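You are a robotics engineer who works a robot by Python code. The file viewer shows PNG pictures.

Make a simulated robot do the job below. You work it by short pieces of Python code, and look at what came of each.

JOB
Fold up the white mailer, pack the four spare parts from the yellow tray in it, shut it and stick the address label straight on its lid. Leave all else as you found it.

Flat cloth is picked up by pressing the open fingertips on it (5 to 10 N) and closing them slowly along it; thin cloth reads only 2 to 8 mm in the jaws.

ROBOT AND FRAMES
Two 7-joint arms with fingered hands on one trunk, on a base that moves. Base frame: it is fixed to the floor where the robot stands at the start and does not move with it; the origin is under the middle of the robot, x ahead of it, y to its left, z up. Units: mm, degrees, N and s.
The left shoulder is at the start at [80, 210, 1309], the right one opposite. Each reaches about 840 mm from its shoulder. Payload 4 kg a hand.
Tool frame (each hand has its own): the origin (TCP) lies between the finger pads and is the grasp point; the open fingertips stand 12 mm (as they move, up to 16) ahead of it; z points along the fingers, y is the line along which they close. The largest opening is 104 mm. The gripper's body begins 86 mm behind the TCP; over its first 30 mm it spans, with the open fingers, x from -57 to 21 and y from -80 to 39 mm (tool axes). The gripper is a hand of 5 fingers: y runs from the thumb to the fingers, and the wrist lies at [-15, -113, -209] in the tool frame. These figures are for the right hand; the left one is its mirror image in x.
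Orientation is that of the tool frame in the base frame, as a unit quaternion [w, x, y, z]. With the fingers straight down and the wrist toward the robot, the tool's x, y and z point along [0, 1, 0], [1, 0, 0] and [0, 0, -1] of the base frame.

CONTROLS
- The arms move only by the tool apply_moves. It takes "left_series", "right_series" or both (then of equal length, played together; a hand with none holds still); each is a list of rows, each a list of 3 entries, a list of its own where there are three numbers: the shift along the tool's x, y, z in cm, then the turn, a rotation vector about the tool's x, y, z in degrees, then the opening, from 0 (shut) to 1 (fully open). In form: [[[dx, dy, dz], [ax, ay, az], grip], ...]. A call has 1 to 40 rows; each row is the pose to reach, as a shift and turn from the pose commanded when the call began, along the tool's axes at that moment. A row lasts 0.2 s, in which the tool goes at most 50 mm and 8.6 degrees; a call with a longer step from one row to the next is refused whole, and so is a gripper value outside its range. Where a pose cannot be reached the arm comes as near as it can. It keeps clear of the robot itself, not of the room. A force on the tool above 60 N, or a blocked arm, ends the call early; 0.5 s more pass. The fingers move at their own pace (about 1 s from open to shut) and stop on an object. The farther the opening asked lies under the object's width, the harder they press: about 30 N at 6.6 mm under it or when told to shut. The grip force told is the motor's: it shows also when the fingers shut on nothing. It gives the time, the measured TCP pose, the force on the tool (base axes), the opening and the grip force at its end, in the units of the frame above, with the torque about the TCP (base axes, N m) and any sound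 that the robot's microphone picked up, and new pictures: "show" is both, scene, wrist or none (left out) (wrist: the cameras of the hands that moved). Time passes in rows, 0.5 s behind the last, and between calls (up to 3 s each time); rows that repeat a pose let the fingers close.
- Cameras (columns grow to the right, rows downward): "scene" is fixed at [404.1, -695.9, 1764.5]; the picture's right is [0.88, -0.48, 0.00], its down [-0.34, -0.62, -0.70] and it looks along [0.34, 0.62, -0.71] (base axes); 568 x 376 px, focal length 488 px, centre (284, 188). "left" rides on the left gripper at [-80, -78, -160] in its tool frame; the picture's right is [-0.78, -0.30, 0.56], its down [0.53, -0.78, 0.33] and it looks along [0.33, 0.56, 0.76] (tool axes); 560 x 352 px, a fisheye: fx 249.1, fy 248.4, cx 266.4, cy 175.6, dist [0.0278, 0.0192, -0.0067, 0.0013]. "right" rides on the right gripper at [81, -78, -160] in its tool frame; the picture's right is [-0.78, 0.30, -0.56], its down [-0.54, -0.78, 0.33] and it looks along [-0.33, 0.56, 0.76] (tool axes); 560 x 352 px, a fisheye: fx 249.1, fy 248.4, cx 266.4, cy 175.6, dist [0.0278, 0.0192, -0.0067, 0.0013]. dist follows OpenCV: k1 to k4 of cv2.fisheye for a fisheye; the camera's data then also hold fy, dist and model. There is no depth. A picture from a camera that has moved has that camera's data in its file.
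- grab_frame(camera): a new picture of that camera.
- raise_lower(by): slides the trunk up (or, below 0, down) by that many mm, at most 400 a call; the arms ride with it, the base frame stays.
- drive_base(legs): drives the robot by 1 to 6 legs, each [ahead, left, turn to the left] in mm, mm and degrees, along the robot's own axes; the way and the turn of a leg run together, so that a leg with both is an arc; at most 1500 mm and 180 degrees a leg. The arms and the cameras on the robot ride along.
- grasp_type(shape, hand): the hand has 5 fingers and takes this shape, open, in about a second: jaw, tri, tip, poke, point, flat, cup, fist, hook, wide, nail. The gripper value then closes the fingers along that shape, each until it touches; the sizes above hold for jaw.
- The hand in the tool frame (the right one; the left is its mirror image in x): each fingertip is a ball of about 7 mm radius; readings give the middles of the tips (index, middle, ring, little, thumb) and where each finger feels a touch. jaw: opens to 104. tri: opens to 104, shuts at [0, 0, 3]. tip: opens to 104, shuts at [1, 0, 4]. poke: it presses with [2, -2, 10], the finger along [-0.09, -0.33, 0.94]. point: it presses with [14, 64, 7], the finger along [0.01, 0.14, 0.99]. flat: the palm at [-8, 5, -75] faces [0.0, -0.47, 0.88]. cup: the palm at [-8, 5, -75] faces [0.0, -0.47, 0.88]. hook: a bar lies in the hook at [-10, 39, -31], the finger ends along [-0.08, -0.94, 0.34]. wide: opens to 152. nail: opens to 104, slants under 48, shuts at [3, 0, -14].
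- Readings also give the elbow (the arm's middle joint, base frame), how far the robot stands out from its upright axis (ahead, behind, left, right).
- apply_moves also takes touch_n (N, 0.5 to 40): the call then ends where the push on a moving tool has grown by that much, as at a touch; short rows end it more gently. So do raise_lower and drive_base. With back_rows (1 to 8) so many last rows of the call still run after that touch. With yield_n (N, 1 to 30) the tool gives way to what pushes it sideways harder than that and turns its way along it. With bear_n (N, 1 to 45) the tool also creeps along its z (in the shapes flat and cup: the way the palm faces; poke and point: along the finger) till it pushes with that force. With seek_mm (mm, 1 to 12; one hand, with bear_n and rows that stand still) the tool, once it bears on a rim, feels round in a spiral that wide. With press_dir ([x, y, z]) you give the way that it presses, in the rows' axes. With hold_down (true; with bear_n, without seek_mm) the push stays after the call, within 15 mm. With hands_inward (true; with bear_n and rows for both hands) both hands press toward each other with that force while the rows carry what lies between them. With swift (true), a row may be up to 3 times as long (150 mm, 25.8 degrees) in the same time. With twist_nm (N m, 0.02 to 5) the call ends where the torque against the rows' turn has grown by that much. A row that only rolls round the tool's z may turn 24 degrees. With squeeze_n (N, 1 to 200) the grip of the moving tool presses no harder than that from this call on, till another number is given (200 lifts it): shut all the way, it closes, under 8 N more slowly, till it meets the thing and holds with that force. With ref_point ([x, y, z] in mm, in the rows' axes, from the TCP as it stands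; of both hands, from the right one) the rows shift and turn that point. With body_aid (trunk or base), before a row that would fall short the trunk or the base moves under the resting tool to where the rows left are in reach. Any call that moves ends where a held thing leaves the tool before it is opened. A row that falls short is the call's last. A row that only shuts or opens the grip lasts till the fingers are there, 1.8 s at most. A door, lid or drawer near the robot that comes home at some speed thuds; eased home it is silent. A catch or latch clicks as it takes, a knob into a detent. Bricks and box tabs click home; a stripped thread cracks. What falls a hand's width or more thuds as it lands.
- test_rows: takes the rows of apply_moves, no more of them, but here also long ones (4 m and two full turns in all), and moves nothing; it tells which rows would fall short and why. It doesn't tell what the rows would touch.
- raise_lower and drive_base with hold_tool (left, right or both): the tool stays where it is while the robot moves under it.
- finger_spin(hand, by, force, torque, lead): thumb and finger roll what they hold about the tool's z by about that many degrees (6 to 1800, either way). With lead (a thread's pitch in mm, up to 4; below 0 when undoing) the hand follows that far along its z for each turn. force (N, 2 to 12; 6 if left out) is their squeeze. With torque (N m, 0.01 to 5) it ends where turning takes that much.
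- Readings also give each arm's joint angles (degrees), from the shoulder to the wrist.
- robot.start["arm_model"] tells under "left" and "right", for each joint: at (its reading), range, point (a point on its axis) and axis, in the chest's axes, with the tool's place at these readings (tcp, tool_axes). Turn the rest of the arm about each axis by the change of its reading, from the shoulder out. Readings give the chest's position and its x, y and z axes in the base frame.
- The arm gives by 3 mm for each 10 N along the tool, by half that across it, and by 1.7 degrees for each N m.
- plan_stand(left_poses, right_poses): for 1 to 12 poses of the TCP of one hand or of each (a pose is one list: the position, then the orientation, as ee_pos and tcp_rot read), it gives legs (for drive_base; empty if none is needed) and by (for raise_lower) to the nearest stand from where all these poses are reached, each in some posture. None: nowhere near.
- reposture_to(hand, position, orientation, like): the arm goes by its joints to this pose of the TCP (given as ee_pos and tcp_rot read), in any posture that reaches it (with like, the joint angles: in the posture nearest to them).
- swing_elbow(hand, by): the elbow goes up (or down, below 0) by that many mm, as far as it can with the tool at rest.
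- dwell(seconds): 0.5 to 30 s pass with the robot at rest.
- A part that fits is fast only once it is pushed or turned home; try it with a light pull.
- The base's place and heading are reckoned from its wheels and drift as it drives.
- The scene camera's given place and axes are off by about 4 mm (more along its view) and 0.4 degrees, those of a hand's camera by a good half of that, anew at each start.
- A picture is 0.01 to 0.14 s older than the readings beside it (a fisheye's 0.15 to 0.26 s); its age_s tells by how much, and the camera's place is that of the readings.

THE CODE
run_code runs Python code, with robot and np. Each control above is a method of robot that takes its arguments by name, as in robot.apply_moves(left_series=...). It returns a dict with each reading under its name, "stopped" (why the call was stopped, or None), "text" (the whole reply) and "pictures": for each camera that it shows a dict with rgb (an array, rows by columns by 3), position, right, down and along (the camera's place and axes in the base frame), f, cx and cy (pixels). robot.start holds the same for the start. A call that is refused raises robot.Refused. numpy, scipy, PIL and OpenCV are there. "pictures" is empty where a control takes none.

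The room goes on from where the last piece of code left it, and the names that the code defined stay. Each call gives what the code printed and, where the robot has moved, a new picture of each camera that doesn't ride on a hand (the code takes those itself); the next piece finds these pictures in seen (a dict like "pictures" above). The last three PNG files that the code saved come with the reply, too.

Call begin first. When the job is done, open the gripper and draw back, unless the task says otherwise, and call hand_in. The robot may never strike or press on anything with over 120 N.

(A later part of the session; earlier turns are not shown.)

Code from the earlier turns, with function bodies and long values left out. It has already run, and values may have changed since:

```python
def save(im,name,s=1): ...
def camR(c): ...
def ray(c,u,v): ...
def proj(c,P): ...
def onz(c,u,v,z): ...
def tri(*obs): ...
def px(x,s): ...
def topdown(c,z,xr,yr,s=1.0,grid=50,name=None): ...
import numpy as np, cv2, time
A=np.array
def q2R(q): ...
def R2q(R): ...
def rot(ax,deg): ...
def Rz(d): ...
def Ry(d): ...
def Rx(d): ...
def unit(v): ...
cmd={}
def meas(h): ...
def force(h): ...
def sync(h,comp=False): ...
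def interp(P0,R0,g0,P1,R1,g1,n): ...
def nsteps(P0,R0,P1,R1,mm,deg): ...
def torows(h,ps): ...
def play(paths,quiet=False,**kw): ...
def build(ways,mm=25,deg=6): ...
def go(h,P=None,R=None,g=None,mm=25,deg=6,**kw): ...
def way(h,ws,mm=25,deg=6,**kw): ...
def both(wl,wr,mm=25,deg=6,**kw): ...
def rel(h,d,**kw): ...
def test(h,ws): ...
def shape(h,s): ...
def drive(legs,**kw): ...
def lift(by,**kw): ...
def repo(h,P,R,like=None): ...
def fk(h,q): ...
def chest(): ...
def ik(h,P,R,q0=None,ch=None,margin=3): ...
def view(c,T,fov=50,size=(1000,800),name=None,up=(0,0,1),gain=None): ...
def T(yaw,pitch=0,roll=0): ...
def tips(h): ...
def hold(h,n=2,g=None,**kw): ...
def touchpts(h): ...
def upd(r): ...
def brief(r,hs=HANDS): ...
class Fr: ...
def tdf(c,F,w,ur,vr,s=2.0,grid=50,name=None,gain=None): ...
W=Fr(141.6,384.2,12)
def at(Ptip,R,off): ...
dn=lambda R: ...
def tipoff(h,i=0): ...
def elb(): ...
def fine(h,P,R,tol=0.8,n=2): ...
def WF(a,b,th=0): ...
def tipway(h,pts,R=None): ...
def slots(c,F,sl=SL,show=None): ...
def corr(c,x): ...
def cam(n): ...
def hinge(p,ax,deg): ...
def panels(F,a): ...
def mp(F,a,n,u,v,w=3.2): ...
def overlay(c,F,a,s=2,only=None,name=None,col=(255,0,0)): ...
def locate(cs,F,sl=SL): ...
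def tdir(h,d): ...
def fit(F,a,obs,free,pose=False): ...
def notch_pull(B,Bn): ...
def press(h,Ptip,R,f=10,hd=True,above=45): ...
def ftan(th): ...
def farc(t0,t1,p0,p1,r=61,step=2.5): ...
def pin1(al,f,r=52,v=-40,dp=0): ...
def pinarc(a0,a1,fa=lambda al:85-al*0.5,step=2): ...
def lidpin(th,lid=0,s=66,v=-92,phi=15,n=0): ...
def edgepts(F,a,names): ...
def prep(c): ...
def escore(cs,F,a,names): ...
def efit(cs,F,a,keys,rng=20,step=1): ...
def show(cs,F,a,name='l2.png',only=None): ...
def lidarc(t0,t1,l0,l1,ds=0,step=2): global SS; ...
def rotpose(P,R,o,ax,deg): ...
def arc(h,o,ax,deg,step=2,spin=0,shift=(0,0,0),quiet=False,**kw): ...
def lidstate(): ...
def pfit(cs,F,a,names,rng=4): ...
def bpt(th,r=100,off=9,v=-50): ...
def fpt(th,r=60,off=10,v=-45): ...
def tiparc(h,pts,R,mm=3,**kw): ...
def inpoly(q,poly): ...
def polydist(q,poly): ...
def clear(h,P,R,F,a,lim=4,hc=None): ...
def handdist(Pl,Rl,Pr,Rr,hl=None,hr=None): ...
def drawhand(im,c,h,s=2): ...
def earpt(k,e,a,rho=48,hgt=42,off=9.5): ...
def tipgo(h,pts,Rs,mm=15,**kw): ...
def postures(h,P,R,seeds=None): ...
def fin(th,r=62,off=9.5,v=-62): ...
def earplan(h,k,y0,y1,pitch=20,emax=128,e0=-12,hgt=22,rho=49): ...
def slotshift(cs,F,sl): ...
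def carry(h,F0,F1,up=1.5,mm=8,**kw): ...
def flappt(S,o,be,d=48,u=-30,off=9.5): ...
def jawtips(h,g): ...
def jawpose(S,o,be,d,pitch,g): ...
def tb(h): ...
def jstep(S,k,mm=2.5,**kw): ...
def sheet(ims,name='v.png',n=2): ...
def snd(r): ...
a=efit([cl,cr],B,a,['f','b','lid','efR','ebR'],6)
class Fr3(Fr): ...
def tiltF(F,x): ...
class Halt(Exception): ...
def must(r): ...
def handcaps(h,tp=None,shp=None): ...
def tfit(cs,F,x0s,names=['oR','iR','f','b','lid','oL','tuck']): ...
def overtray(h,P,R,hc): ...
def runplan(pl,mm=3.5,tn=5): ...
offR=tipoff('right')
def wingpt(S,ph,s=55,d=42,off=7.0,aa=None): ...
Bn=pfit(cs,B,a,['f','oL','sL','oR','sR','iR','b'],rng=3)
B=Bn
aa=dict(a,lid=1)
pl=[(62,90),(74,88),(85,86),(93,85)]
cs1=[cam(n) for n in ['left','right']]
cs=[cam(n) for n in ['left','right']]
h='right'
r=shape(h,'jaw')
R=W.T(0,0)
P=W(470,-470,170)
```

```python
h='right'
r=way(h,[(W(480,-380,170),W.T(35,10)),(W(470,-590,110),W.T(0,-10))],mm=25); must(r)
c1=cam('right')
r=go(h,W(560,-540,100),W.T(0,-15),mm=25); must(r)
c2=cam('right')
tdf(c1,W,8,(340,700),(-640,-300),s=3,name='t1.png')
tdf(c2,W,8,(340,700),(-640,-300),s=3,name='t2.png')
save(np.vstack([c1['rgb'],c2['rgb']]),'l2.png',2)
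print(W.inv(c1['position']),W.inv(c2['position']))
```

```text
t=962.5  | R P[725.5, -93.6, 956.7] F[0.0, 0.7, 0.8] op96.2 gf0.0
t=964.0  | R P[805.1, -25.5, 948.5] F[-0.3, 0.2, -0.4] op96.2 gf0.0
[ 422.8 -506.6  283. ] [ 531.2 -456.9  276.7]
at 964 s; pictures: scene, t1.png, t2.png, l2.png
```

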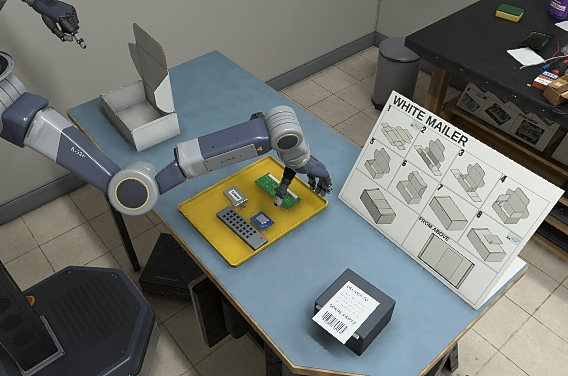

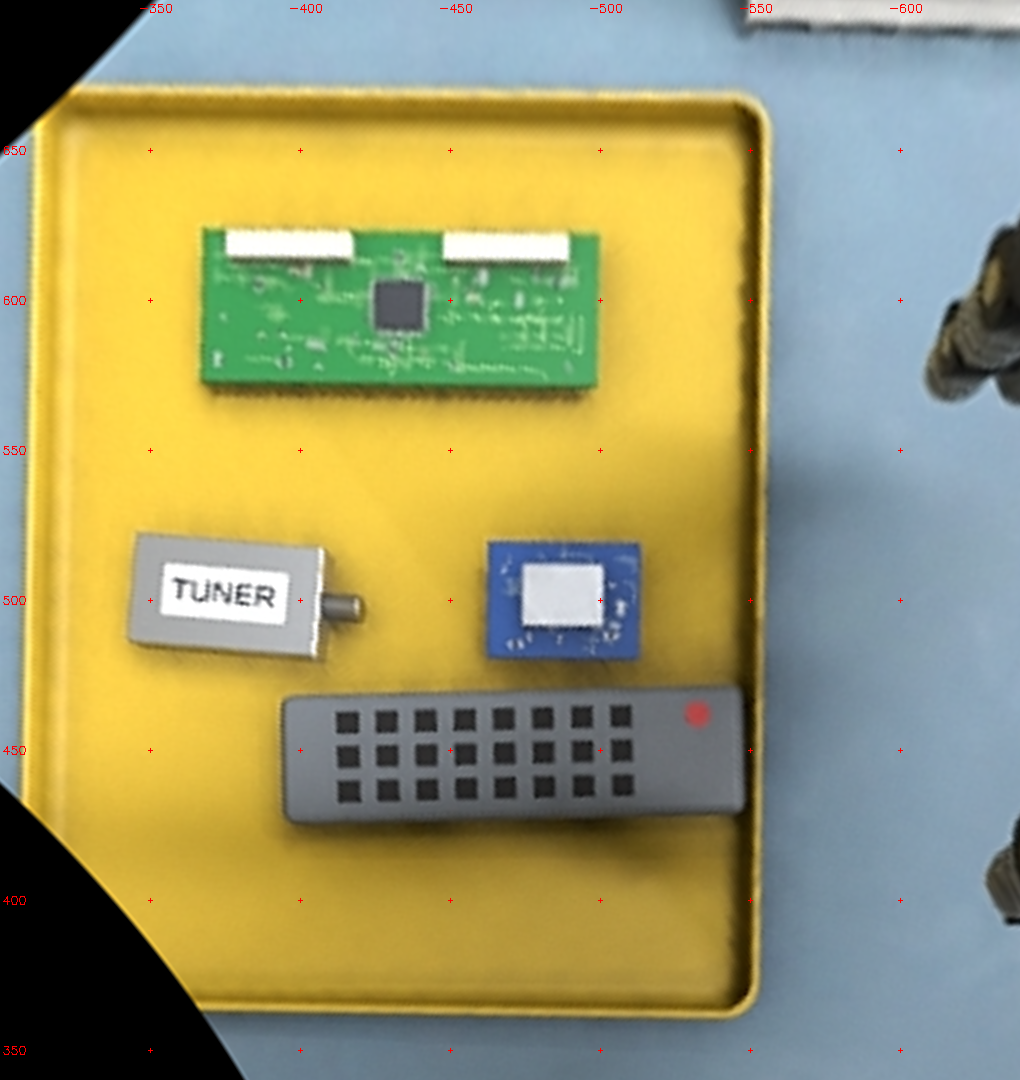

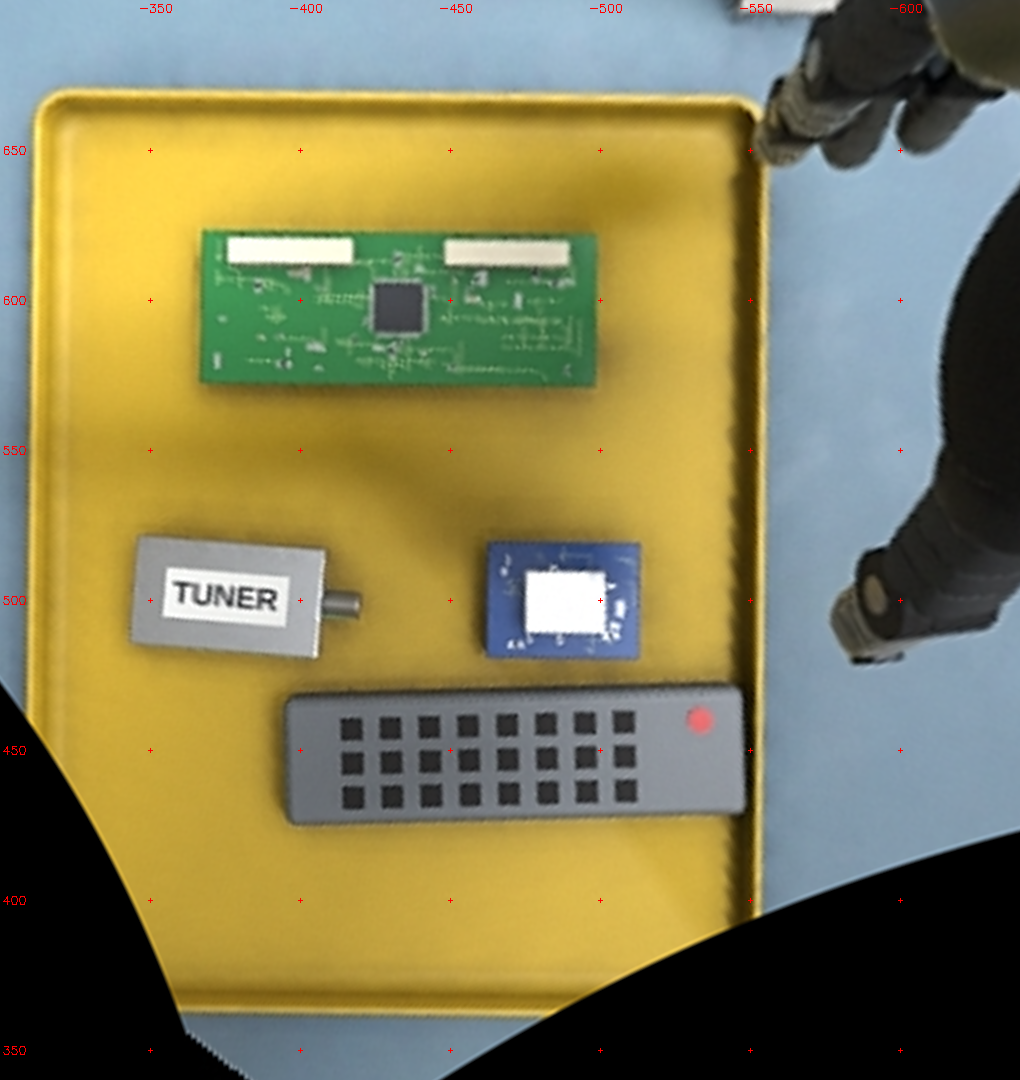

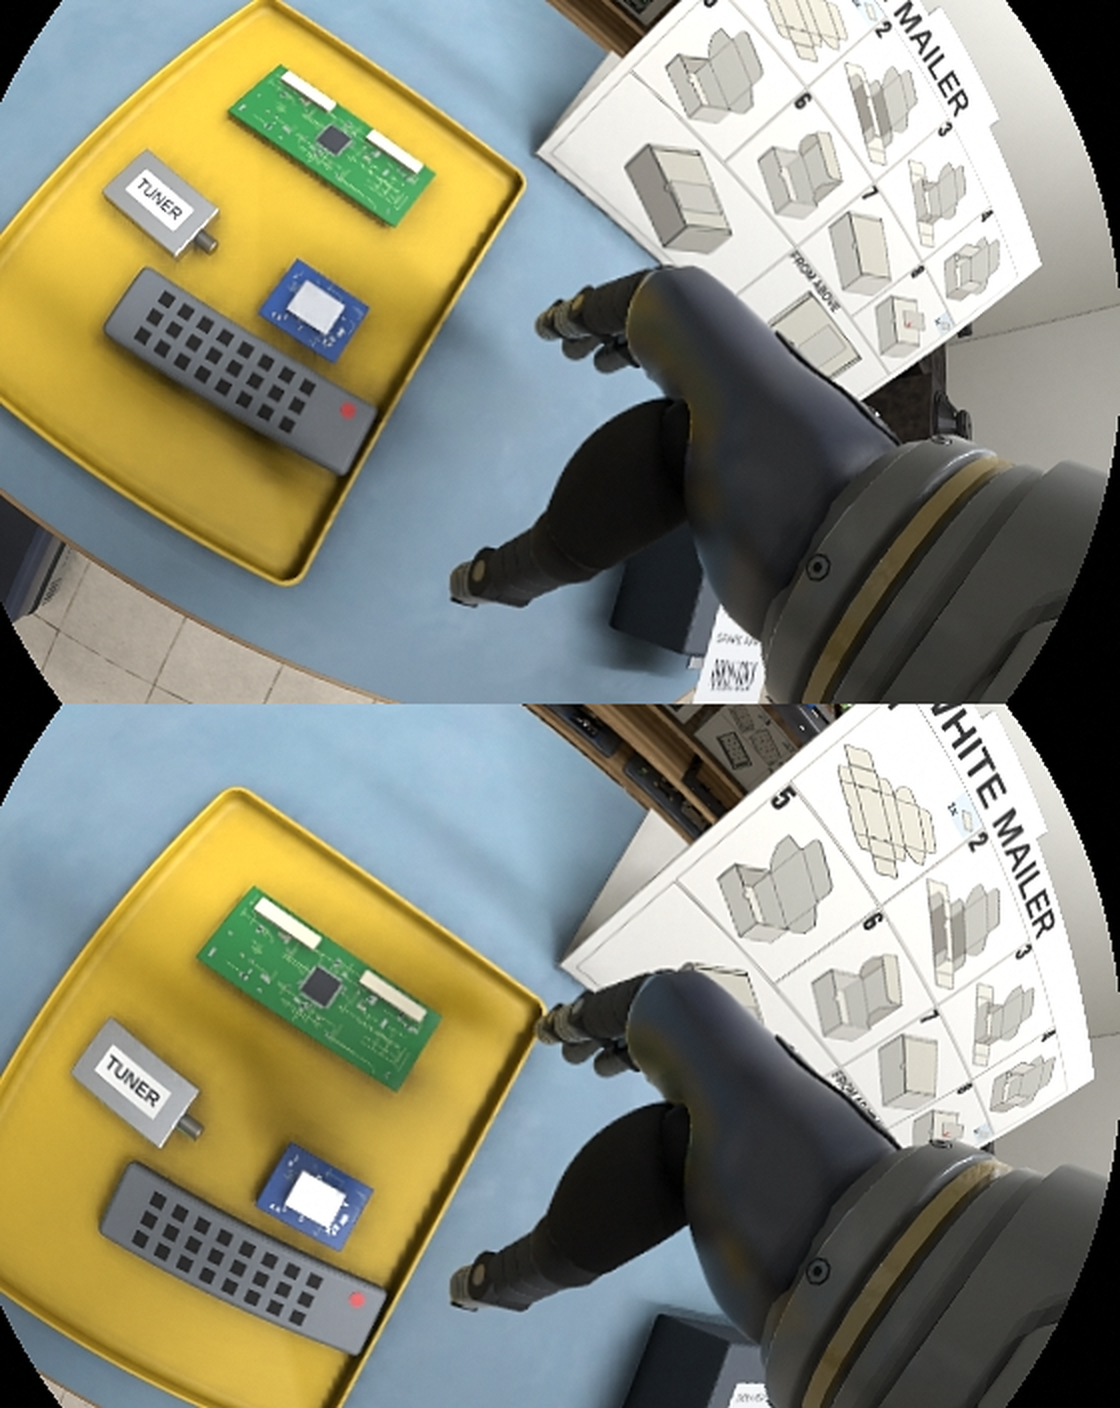

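```python
h='right'
parts=dict(remote=(448,-472,1.3,42,152),blue=(500,-488,0,39,51),tuner=(500.3,-378,-4.5,36,62),pcb=(597.4,-433.3,-0.7,51,132))
r=go(h,W(448,-441,70),W.T(1.3,0),mm=22); must(r)
r=shape(h,'tri')
r=hold(h,3,g=.53)
print(np.array([W.inv(t) for t in tips(h)]).round(1), r['right_fingertips'])
for pit in [-10,-5,0,5]:
    for u_ in [-20,-10,0,10,20]:
        print(pit,u_,clear(h,B(u_,20,14),B.T(0,pit),B,a,lim=6))
c1=cam('right'); save(c1['rgb'],'l.png',2)
```

```text
t=967.8  | R P[670.4, 48.3, 919.4] F[0.6, 0.6, 0.9] op96.2 gf0.1
right tri [[7.7, 56.9, 3.5], [-9.1, 58.6, 3.9], [-25.6, -7.2, -49.4], [-37.2, -8.6, -57.0], [0.5, -59.4, 0.6]] None
t=970.8  | R P[669.0, 47.7, 918.2] F[-0.3, 1.1, -0.2] op54.2 gf0.1
    left_mean force: [0.1, -0.15, 0.1]
    right_mean force: [-0.14, -0.05, -0.05]
[[ 480.9 -429.5   64.3]
 [ 480.6 -447.7   64.2]
 [ 439.6 -464.7  123.9]
 [ 438.2 -475.5  130.3]
 [ 410.7 -439.6   65.3]] [[8.5, 35.2, 3.9], [-9.7, 34.5, 4.1], [-25.8, -6.9, -55.7], [-36.6, -8.5, -62.1], [0.1, -35.2, 2.9]]
-10 -20 {'base:f02': -7, 'base:f12': -7, 'base:t2': 6, 'f:t0': -4, 'f:t1': -4, 'f:t2': -2, 'table:f02': -3, 'table:f12': -4}
-10 -10 {'base:f02': -7, 'base:f12': -7, 'base:t2': 6, 'table:f02': -3, 'table:f12': -4}
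-10 0 {'base:f02': -7, 'base:f12': -7, 'base:t2': 6, 'b:f00': 5, 'b:f01': 6, 'b:f10': 5, 'b:f11': 6, 'table:f02': -3, 'table:f12': -4}
-10 10 {'base:f02': -7, 'base:f12': -7, 'base:t2': 6, 'b:f00': -5, 'b:f01': -4, 'b:f02': 3, 'b:f10': -5, 'b:f11': -4, 'b:f12': 4, 'lid:f00': 3, 'lid:f10': 3, 'table:f02': -3, 'table:f12': -4}
-10 20 {'base:f02': -7, 'base:f12': -7, 'base:t2': 6, 'b:f00': -11, 'b:f01': -10, 'b:f02': -7, 'b:f10': -11, 'b:f11': -10, 'b:f12': -6, 'b:f20': -1, 'b:f21': 5, 'b:f30': 5, 'lid:palm': -2, 'lid:f00': -7, 'lid:f10': -7, 'lid:f20': -3, 'lid:f30': 4, 'table:f02': -3, 'table:f12': -4}
-5 -20 {'base:f02': -4, 'base:f12': -4, 'base:t2': 2, 'f:t0': -9, 'f:t1': -6, 'f:t2': -4, 'table:f02': 0, 'table:f12': -1, 'table:t2': 6}
-5 -10 {'base:f02': -4, 'base:f12': -4, 'base:t2': 2, 'f:t0': 1, 'f:t1': 4, 'f:t2': 6, 'table:f02': 0, 'table:f12': -1, 'table:t2': 6}
-5 0 {'base:f02': -4, 'base:f12': -4, 'base:t2': 2, 'table:f02': 0, 'table:f12': -1, 'table:t2': 6}
-5 10 {'base:f02': -4, 'base:f12': -4, 'base:t2': 2, 'b:f00': -2, 'b:f01': -1, 'b:f02': 4, 'b:f10': -2, 'b:f11': -1, 'b:f12': 4, 'table:f02': 0, 'table:f12': -1, 'table:t2': 6}
-5 20 {'base:f02': -4, 'base:f12': -4, 'base:t2': 2, 'b:f00': -10, 'b:f01': -10, 'b:f02': -6, 'b:f10': -10, 'b:f11': -10, 'b:f12': -6, 'b:f20': 5, 'lid:palm': 6, 'lid:f00': -3, 'lid:f10': -2, 'lid:f20': 4, 'table:f02': 0, 'table:f12': -1, 'table:t2': 6}
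0 -20 {'base:f02': -1, 'base:f12': -1, 'base:t2': -1, 'f:t0': -14, 'f:t1': -9, 'f:t2': -6, 'table:f02': 3, 'table:f12': 2, 'table:t2': 3}
0 -10 {'base:f02': -1, 'base:f12': -1, 'base:t2': -1, 'f:t0': -4, 'f:t1': 1, 'f:t2': 4, 'table:f02': 3, 'table:f12': 2, 'table:t2': 3}
0 0 {'base:f02': -1, 'base:f12': -1, 'base:t2': -1, 'f:t0': 6, 'table:f02': 3, 'table:f12': 2, 'table:t2': 3}
0 10 {'base:f02': -1, 'base:f12': -1, 'base:t2': -1, 'b:f00': 1, 'b:f01': 2, 'b:f02': 5, 'b:f10': 1, 'b:f11': 2, 'b:f12': 5, 'table:f02': 3, 'table:f12': 2, 'table:t2': 3}
0 20 {'base:f02': -1, 'base:f12': -1, 'base:t2': -1, 'b:f00': -9, 'b:f01': -8, 'b:f02': -5, 'b:f10': -9, 'b:f11': -8, 'b:f12': -5, 'lid:f00': 1, 'lid:f10': 1, 'table:f02': 3, 'table:f12': 2, 'table:t2': 3}
5 -20 {'base:f02': 2, 'base:f12': 2, 'base:t2': -4, 'f:t0': -17, 'f:t1': -12, 'f:t2': -8, 'table:f02': 6, 'table:f12': 5, 'table:t2': 0}
5 -10 {'base:f02': 2, 'base:f12': 2, 'base:t2': -4, 'f:t0': -9, 'f:t1': -3, 'f:t2': 2, 'table:f02': 6, 'table:f12': 5, 'table:t2': 0}
5 0 {'base:f02': 2, 'base:f12': 2, 'base:t2': -4, 'f:t0': 1, 'table:f02': 6, 'table:f12': 5, 'table:t2': 0}
5 10 {'base:f02': 2, 'base:f12': 2, 'base:t2': -4, 'b:f00': 5, 'b:f01': 5, 'b:f10': 5, 'b:f11': 6, 'table:f02': 6, 'table:f12': 5, 'table:t2': 0}
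5 20 {'base:f02': 2, 'base:f12': 2, 'base:t2': -4, 'b:f00': -5, 'b:f01': -5, 'b:f02': -4, 'b:f10': -5, 'b:f11': -4, 'b:f12': -3, 'lid:f00': 3, 'lid:f10': 4, 'table:f02': 6, 'table:f12': 5, 'table:t2': 0}
at 971 s; pictures: scene, l.png
```

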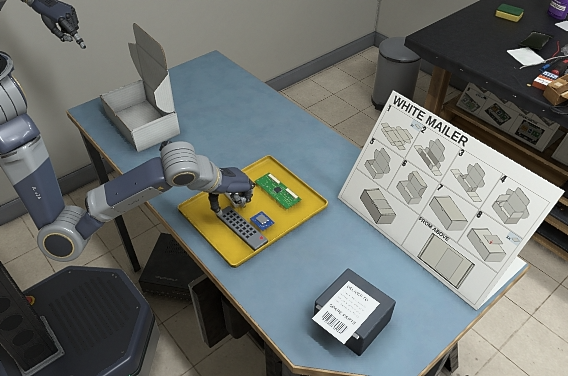

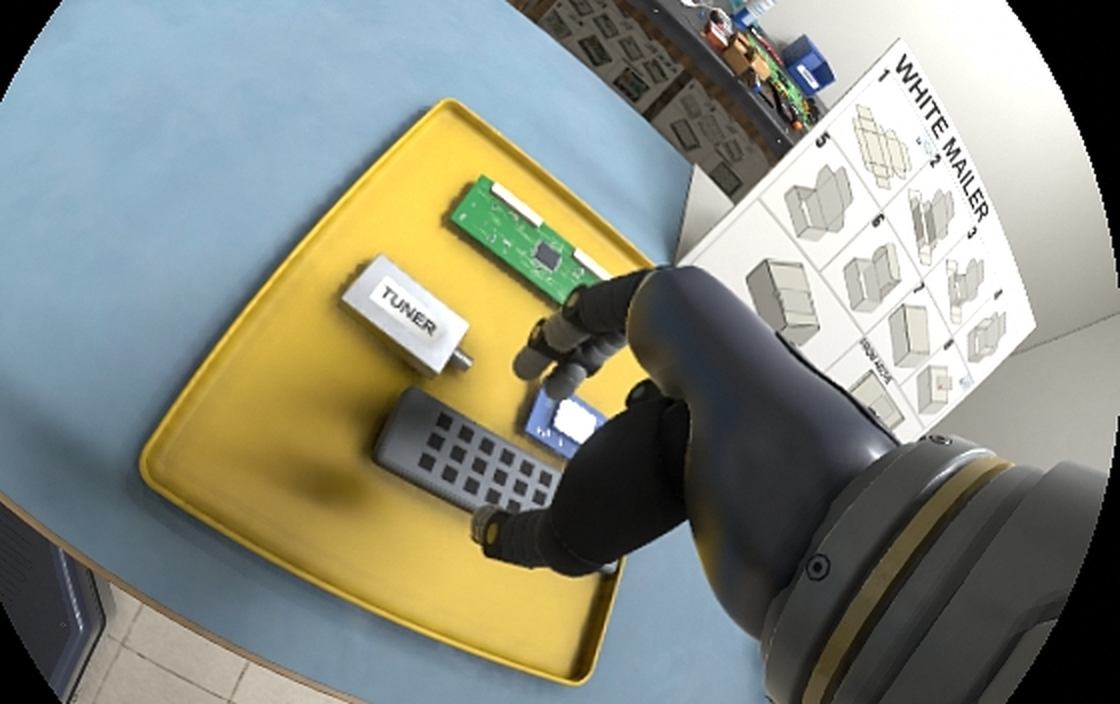

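```python
R=W.T(1.3,0)
fine(h,W(447.3,-442,32),R)
print(W.inv(meas[h][0]) if isinstance(meas[h],tuple) else meas[h])
r=go(h,cmd[h][0]+A([0,0,-22.]),cmd[h][1],mm=1.5,touch_n=2.5)
print(r['stopped'], W.inv(A(r['right_ee_pos'])), touchpts(h))
c1=cam('right'); save(c1['rgb'],'l.png',2)
```

```text
Traceback (most recent call last):
  File "code118", line 3, in <module>
    print(W.inv(meas[h][0]) if isinstance(meas[h],tuple) else meas[h])
                                          ~~~~^^^
TypeError: 'function' object is not subscriptable
at 972 s; pictures: scene
```

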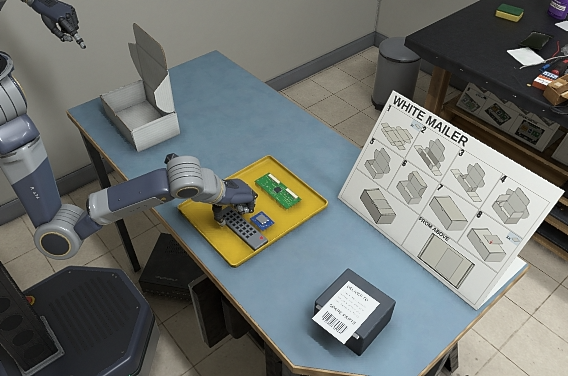

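```python
print(W.inv(meas(h)[0]))
r=go(h,cmd[h][0]+A([0,0,-22.]),cmd[h][1],mm=1.5,touch_n=2.5)
print(r['stopped'], W.inv(A(r['right_ee_pos'])), touchpts(h))
c1=cam('right'); save(c1['rgb'],'l.png',2)
```

```text
[ 448.  -441.2   35. ]
t=975.4 STOP:stopped in row 14 (right hand): the force on the tool changed by as much as was asked; the commanded pose now  | R P[673.8, 43.9, 866.1] F[-0.4, -0.9, 1.6] op55.0 gf0.1 touch[[705.7, 65.1, 853.9], [710.0, 40.0, 854.8], None, None, None]
stopped in row 14 (right hand): the force on the tool changed by as much as was asked; the commanded pose now lies on the row's line, as far along as the tool got [ 449.8 -443.5   16.1] [[705.7, 65.1, 853.9], [710.0, 40.0, 854.8], None, None, None]
at 975 s; pictures: scene, l.png
```

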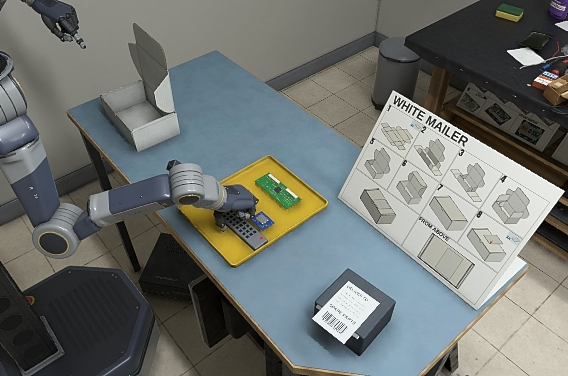

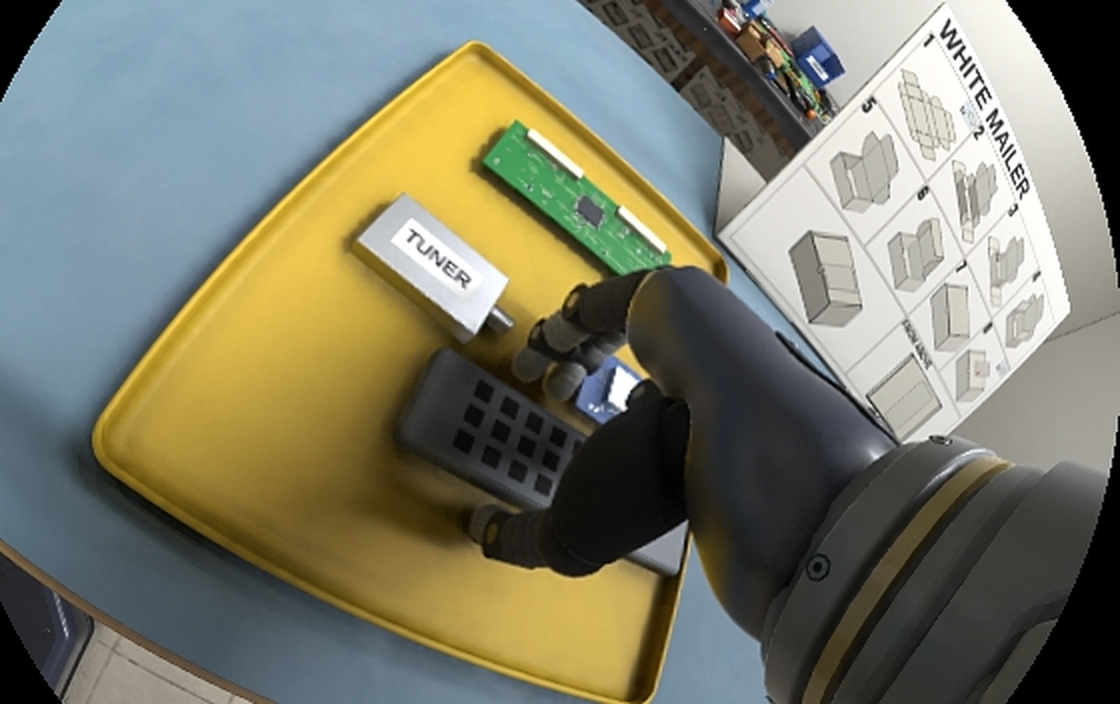

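```python
r=go(h,cmd[h][0]+W.R@A([-2,0,1.5]),cmd[h][1],mm=2)
r=hold(h,5,g=0.0,squeeze_n=20)
r=hold(h,2,g=0.0)
zgrip=W.inv(meas(h)[0]); print(zgrip, [None if t is None else W.inv(A(t)).round(1) for t in touchpts(h)])
r=go(h,cmd[h][0]+W.R@A([0,2,10.]),cmd[h][1],mm=3); must(r)
r=go(h,cmd[h][0]+W.R@A([0,5,40.]),cmd[h][1],mm=8); must(r)
r=hold(h,4)
c1=cam('right'); save(c1['rgb'],'l.png',2)
```

```text
t=976.3  | R P[670.4, 42.5, 866.4] F[-0.8, 0.1, -0.4] op55.0 gf0.1
t=978.3  | R P[670.2, 42.2, 866.7] F[-0.2, -0.3, -0.3] op34.6 gf19.8 touch[[687.2, 55.5, 862.0], [692.0, 38.1, 863.1], None, None, [649.6, 37.5, 863.7]]
    left_mean force: [-0.02, 0.0, -0.05]
    right_mean force: [0.04, -0.04, 0.06]
t=978.8  | R P[670.2, 42.2, 866.7] F[0.8, -0.1, -0.6] op34.6 gf19.6 touch[[687.4, 55.9, 863.3], [692.1, 38.4, 862.7], None, None, [648.9, 37.0, 863.9]]
    left_mean force: [0.11, 0.02, -0.61]
    right_mean force: [0.29, -0.12, -0.37]
[ 445.9 -444.4   16.7] [array([ 465.6, -434.6,   13.3]), array([ 466.6, -452.7,   12.7]), None, None, array([ 424. , -445.1,   13.9])]
t=979.9  | R P[671.0, 45.0, 877.2] F[0.0, 0.2, 0.0] op34.3 gf20.4 touch[[688.0, 58.3, 873.7], [692.8, 41.3, 873.6], None, None, [650.4, 41.0, 873.8]]
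t=981.5  | R P[669.6, 50.3, 919.3] F[0.0, 0.6, -0.4] op34.3 gf19.7 touch[[686.4, 64.0, 915.7], [690.8, 47.5, 915.1], None, None, [648.2, 46.0, 916.0]]
t=982.4  | R P[669.6, 50.1, 919.1] F[-0.1, -0.4, -0.2] op34.3 gf19.7 touch[[686.2, 63.9, 915.5], [690.5, 47.0, 915.4], None, None, [648.6, 45.7, 915.9]]
    left_mean force: [0.07, 0.12, 0.25]
    right_mean force: [-0.16, -0.37, -0.35]
at 982 s; pictures: scene, l.png
```

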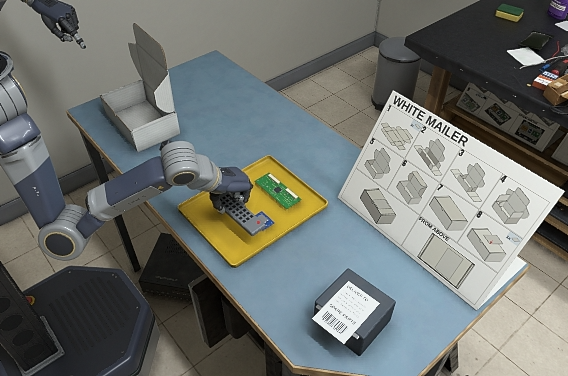

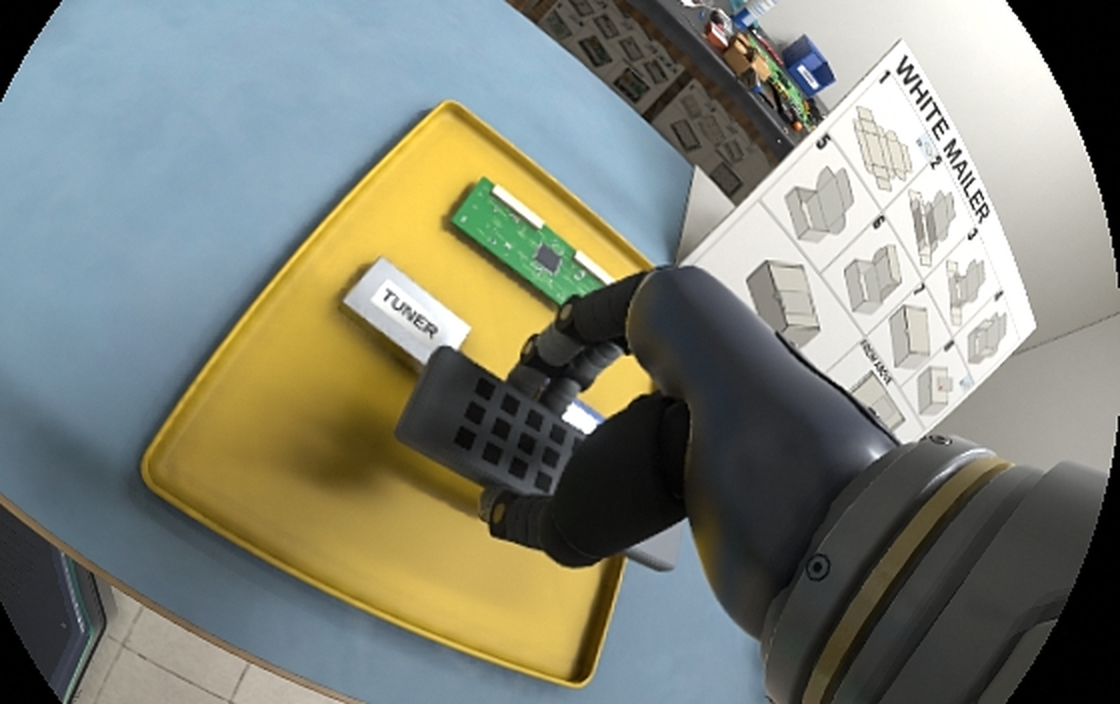

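```python
R=B.T(0,0)
r=way(h,[(W(440,-430,135),W.T(1.3,0)),(B(-60,-200,140),R),(B(-60,28,140),R),(B(-15,28,125),R)],mm=20,deg=4); must(r)
cs=[cam(n) for n in ['left','right']]
Bn=pfit(cs,B,a,['f','oL','sL','oR','sR','b','iL','iR'],rng=4); print(Bn)
show(cs,Bn,a)
```

```text
t=990.2  | R P[569.4, 559.6, 975.4] F[0.3, 0.6, -0.9] op33.9 gf20.3 touch[[587.8, 570.6, 971.4], [590.6, 553.4, 971.8], None, None, [548.8, 556.3, 972.8]]
pose shift [ 1.   0.3 -1. ]
Fr(589.0,534.0,8.1)
at 990 s; pictures: scene, l2.png
```

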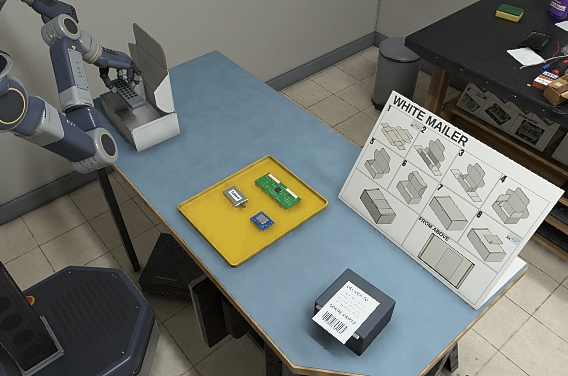

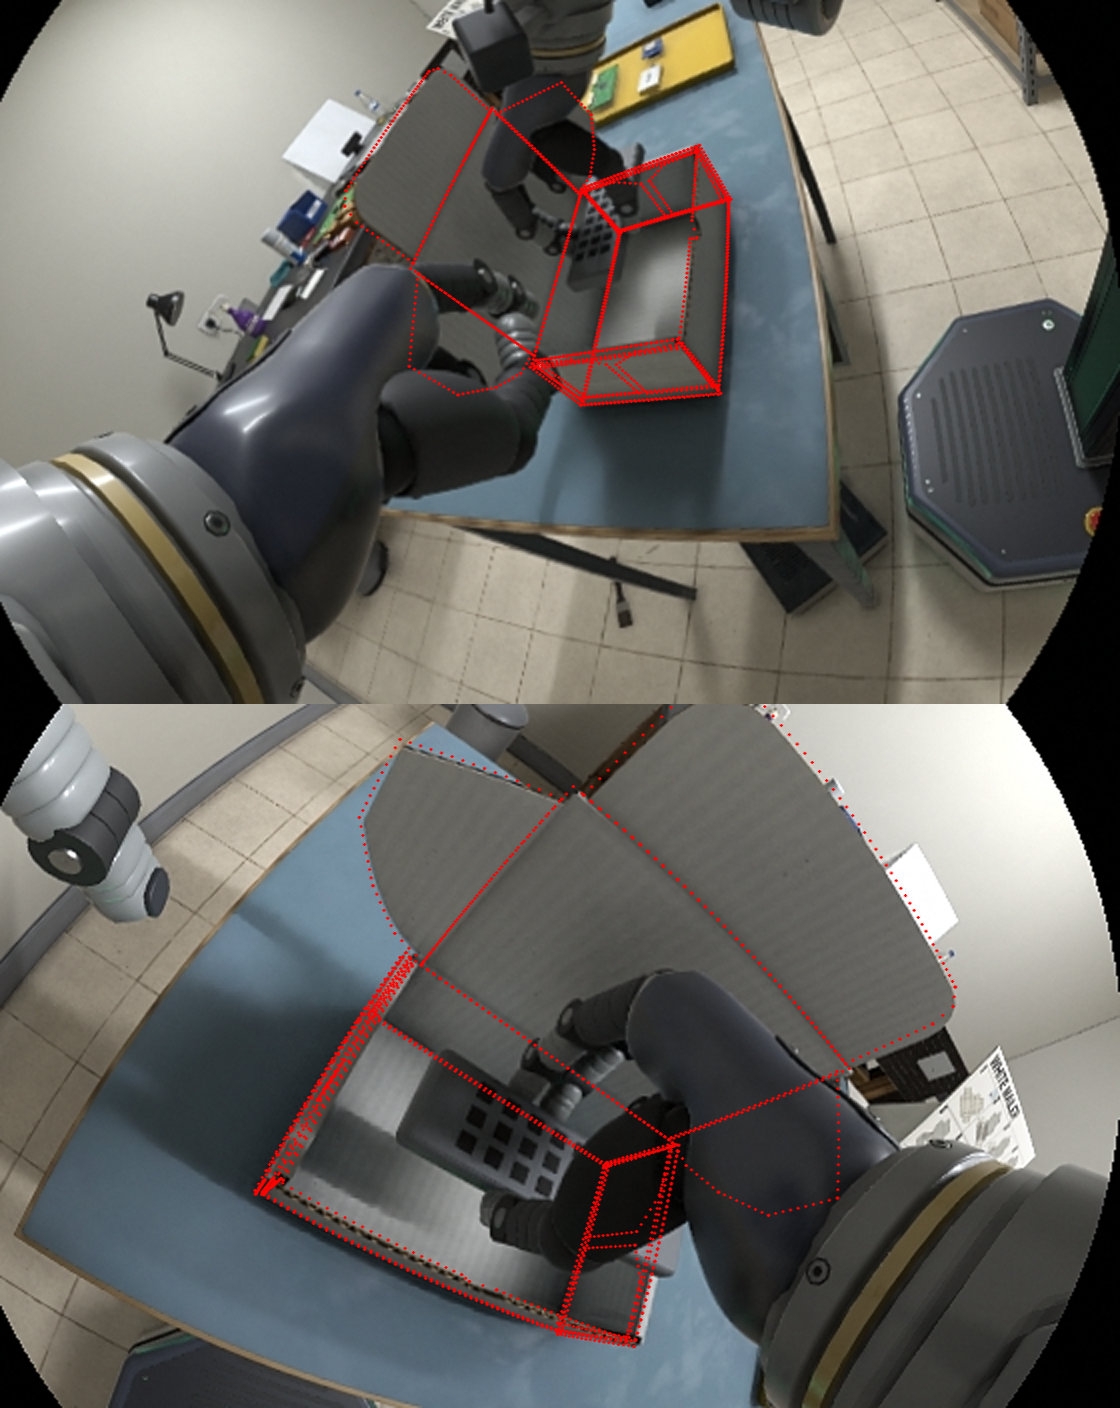

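```python
B=Bn; R=B.T(0,0)
print(clear(h,B(6,28,16),R,B,a,lim=8))
r=way(h,[(B(6,28,110),R),(B(6,28,28),R)],mm=5,touch_n=3); must(r)
r=go(h,B(6,28,11),R,mm=1.5,touch_n=2.0); print(B.inv(meas(h)[0]))
r=hold(h,3,g=.46)
cs=[cam(n) for n in ['left','right']]
show(cs,B,a)
```

```text
{'base:f02': 1, 'base:f12': 2, 'base:t2': 2, 'table:f02': 4, 'table:f12': 5, 'table:t2': 5}
t=995.2  | R P[591.5, 562.3, 878.0] F[-1.2, 0.0, -0.3] op33.9 gf19.8 touch[[609.8, 572.8, 873.7], [612.1, 556.4, 873.4], None, None, [570.2, 558.8, 874.5]]
t=998.2 STOP:stopped in row 12 (right hand): the force on the tool changed by as much as was asked; the commanded pose now  | R P[590.8, 563.8, 864.8] F[-0.5, -0.7, 0.2] op34.4 gf20.1 touch[[610.0, 575.3, 860.6], [611.7, 557.6, 861.0], None, None, [568.9, 560.9, 862.4]]
[ 6.  29.2 14.8]
t=999.8  | R P[591.7, 562.9, 864.9] F[-1.0, 0.7, 0.7] op48.4 gf0.0
    left_mean force: [0.06, 0.23, -0.06]
    right_mean force: [-0.01, 0.11, 0.58]
at 1000 s; pictures: scene, l2.png
```

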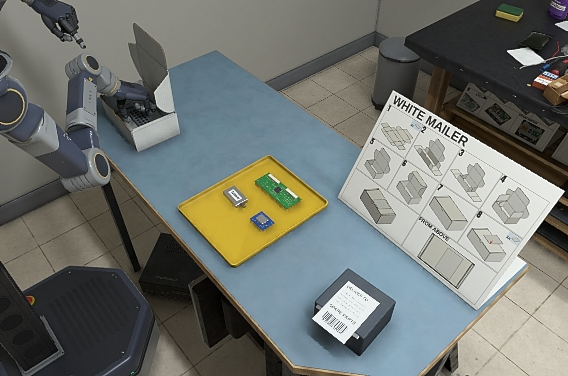

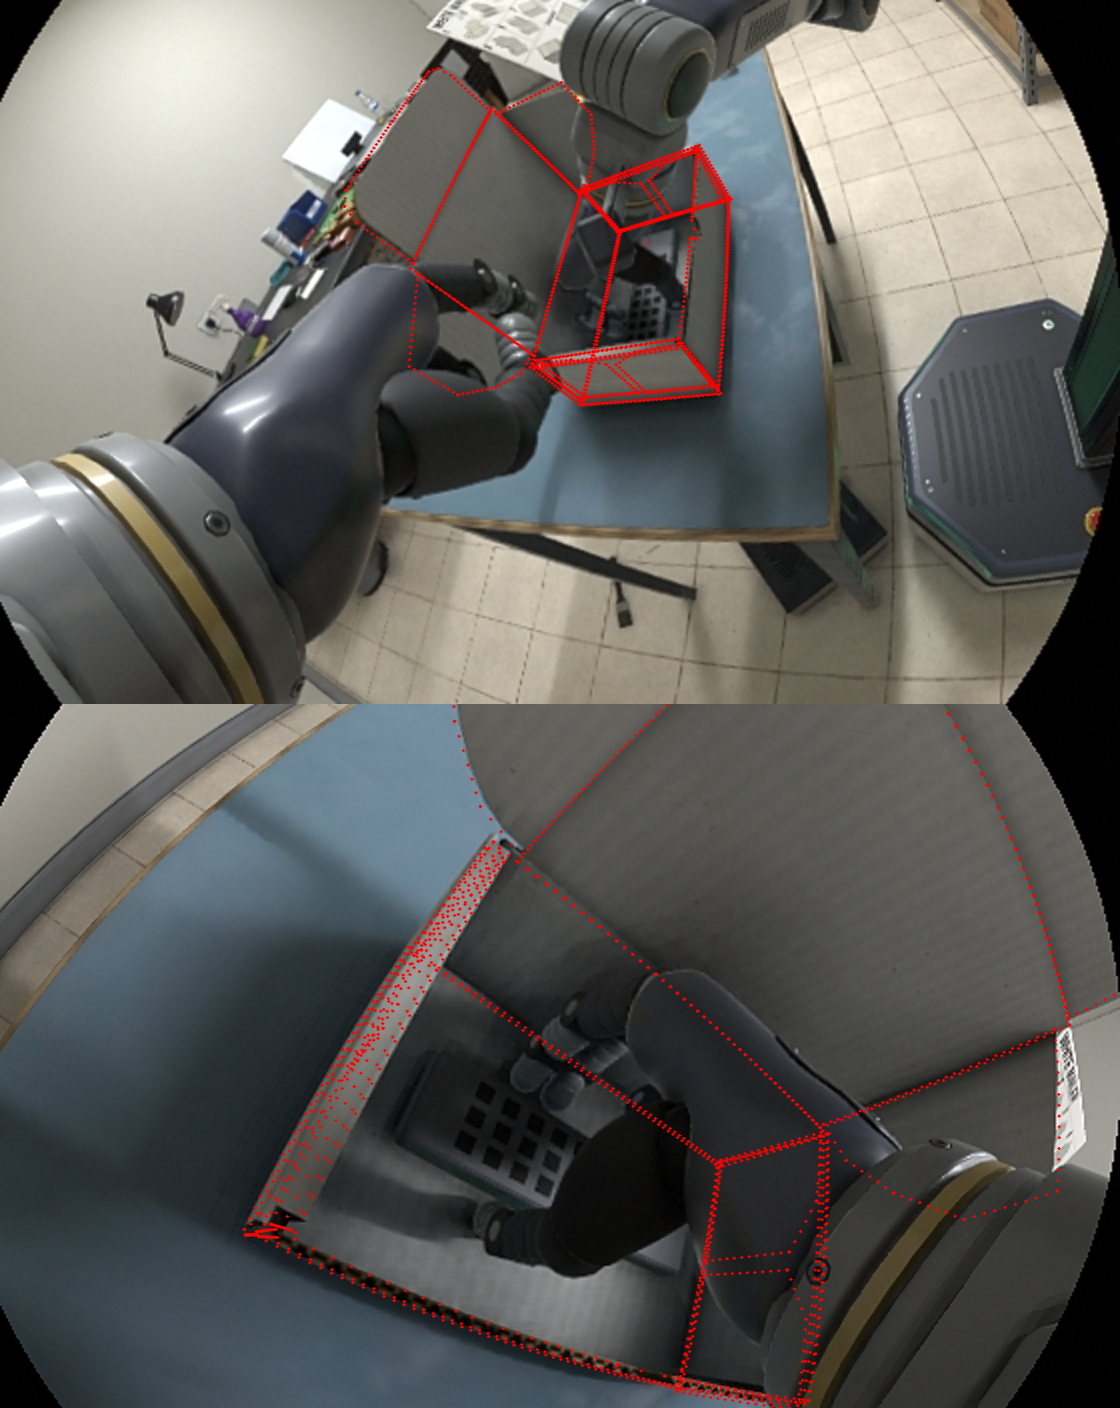

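```python
r=go(h,B(2,24,48),R,mm=6); must(r)
r=hold(h,4,g=.04)
print(r['right_fingertips'])
fo=(tipoff(h,0)+tipoff(h,1))/2
for u_,pit in [(-27,-22),(-27,-16),(-20,-14),(-10,-10),(0,-5),(10,0),(16,2),(16,6)]:
    R_=B.T(0,pit); P=at(B(u_,0,12),R_,fo)
    print(u_,pit,B.inv(P).round(0),clear(h,P,R_,B,a,lim=8))
```

```text
t=1001.4  | R P[588.9, 556.0, 897.6] F[0.5, 0.3, 0.2] op48.5 gf0.0
t=1003.2  | R P[588.8, 555.9, 897.2] F[0.2, 0.3, -0.2] op4.1 gf0.0
    left_mean force: [0.1, -0.08, 0.06]
    right_mean force: [0.13, 0.06, 0.03]
[[9.3, 9.0, 4.1], [-9.0, 9.6, 4.3], [-25.2, -6.6, -54.9], [-36.4, -8.0, -62.3], [-0.2, -9.5, 3.3]]
-27 -22 [-34.  -0.  19.] {'base:f02': 2, 'base:f12': 1, 'f:t0': 5, 'f:t1': 4, 'f:t2': 6, 'table:f02': 5, 'table:f12': 4}
-27 -16 [-35.  -0.  19.] {'base:f02': 1, 'base:f12': 1, 'base:t2': 6, 'f:t0': -2, 'f:t1': 0, 'f:t2': 3, 'table:f02': 5, 'table:f12': 4}
-20 -14 [-28.  -0.  18.] {'base:f02': 1, 'base:f12': 1, 'base:t2': 6, 'f:t0': 1, 'f:t1': 5, 'table:f02': 5, 'table:f12': 4}
-10 -10 [-18.  -0.  18.] {'base:f02': 1, 'base:f12': 1, 'base:t2': 4, 'f:t0': 6, 'table:f02': 5, 'table:f12': 4, 'table:t2': 8}
0 -5 [-9. -0. 17.] {'base:f02': 1, 'base:f12': 1, 'base:t2': 3, 'table:f02': 5, 'table:f12': 4, 'table:t2': 6}
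10 0 [ 1. -0. 16.] {'base:f02': 1, 'base:f12': 1, 'base:t2': 1, 'table:f02': 5, 'table:f12': 4, 'table:t2': 4}
16 2 [ 7. -0. 16.] {'base:f02': 1, 'base:f12': 1, 'base:t2': 1, 'table:f02': 5, 'table:f12': 4, 'table:t2': 4}
16 6 [ 6. -0. 15.] {'base:f02': 1, 'base:f12': 1, 'base:t2': -1, 'table:f02': 5, 'table:f12': 4, 'table:t2': 2}
at 1003 s; pictures: scene
```

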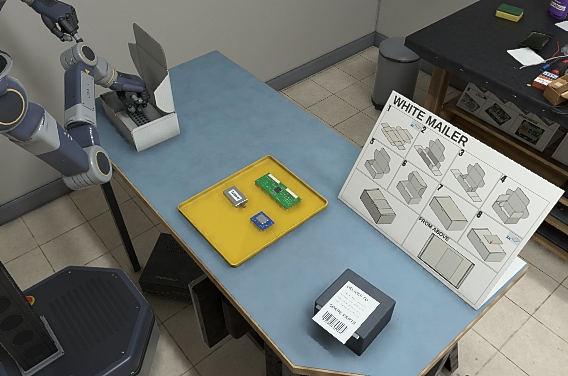

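```python
r=way(h,[(B(0,20,125),R),(B(-60,0,140),R),(B(-60,-220,140),R)],mm=20); must(r)
r=go(h,W(500.3,-381,75),W.T(-4.5,0),g=.5,mm=25); must(r)
offL=tipoff('left')
for u_,yw,pit in [(-28,-85,-8),(-15,-80,-8),(-5,-72,-8),(5,-62,-6),(14,-52,-5),(14,-45,-2),(14,-60,-5)]:
    R_=B.T(yw,pit); P=at(B(u_,0,13),R_,offL)
    print(u_,yw,pit,B.inv(P).round(0),clear('left',P,R_,B,a,lim=8))
```

```text
t=1007.6  | R P[561.1, 307.7, 987.3] F[0.0, -0.4, 0.4] op4.1 gf0.1
t=1010.2  | R P[709.8, 113.8, 924.4] F[-0.1, 0.3, -0.1] op50.6 gf0.1
-28 -85 -8 [-19.  62.  21.] {'base:f02': 2, 'table:f02': 6}
-15 -80 -8 [-12.  63.  21.] {'base:f02': 2, 'table:f02': 6}
-5 -72 -8 [-11.  63.  21.] {'base:f02': 2, 'table:f02': 6}
5 -62 -6 [-12.  61.  19.] {'base:f02': 2, 'table:f02': 6}
14 -52 -5 [-13.  57.  18.] {'base:f02': 2, 'iL:f31': 8, 'table:f02': 6}
14 -45 -2 [-20.  54.  15.] {'base:f02': 2, 'sL:f32': 7, 'iL:f31': 6, 'iL:f32': 6, 'table:f02': 6}
14 -60 -5 [-5. 60. 18.] {'base:f02': 2, 'table:f02': 6}
at 1010 s; pictures: scene
```

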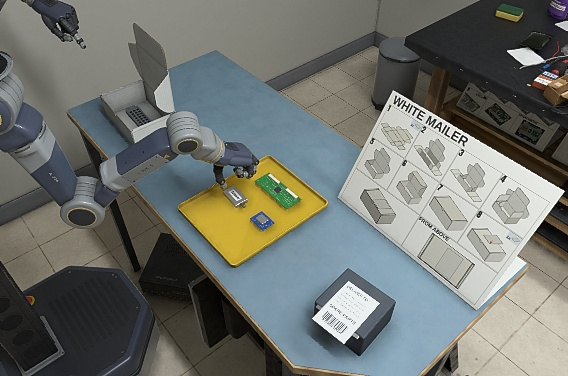

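```python
hl='left'
R0=B.T(-78,-8)
r=way(hl,[(at(B(-29,0,125),R0,offL),R0),(at(B(-29,0,45),R0,offL),R0)],mm=15); must(r)
r=go(hl,at(B(-29,0,14),R0,offL),R0,mm=4,touch_n=2.5); must(r)
r=tiparc(hl,[B(-15,0,14),B(0,0,14),B(14,0,14)],[B.T(-75,-8),B.T(-68,-7),B.T(-60,-6)],mm=2.5,touch_n=2.5)
cs=[cam('left')]
r=tiparc(hl,[B(5,0,18),B(0,0,60),B(-15,0,130)],[B.T(-62,-6)]*3,mm=12)
cs.append(cam('left'))
show(cs,B,a)
```

```text
t=1015.0  | L P[552.3, 589.5, 900.8] F[0.5, 0.0, 0.1] op95.6 gf0.0
t=1017.5 STOP:stopped in row 8 (left hand): the force on the tool changed by as much as was asked; the commanded pose now li | L P[551.6, 588.8, 870.6] F[0.3, 0.3, 1.3] op0.2 gf0.0 touch[[560.0, 526.0, 853.7], None, None, None, None]
Traceback (most recent call last):
  File "code125", line 4, in <module>
    r=go(hl,at(B(-29,0,14),R0,offL),R0,mm=4,touch_n=2.5); must(r)
                                                          ~~~~^^^
  File "code85", line 7, in must
    if r['stopped']: raise Halt(r['stopped'])
                     ^^^^^^^^^^^^^^^^^^^^^^^^
Halt: stopped in row 8 (left hand): the force on the tool changed by as much as was asked; the commanded pose now lies on the row's line, as far along as the tool got
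at 1017 s; pictures: scene
```

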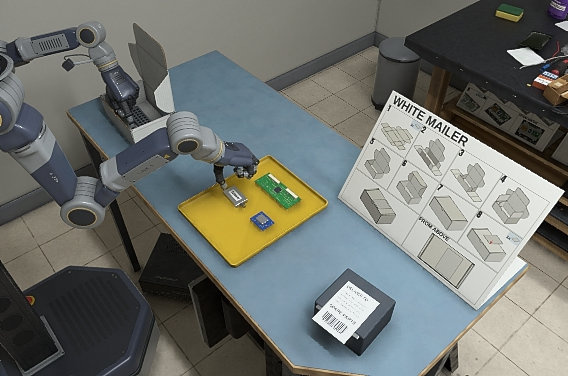

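```python
z0=B.inv(tips(hl)[0]); print(z0, tipoff(hl), offL)
zz=z0[2]+3.5
r=tiparc(hl,[B(-28,0,zz),B(-15,0,zz),B(0,0,zz),B(14,0,zz)],[R0,B.T(-75,-8),B.T(-68,-7),B.T(-60,-6)],mm=2.5,touch_n=2.5)
print(r['stopped'])
cs=[cam('left')]
show(cs,B,a)
```

```text
[-30.9  -4.4  10. ] [-14.8  63.1  -0.4] [-13.9  61.9  -0.3]
left tip [13.3 -0.2 11.2] F [ 0.1  0.2 -0.1] touch None
None
at 1021 s; pictures: scene, l2.png
```

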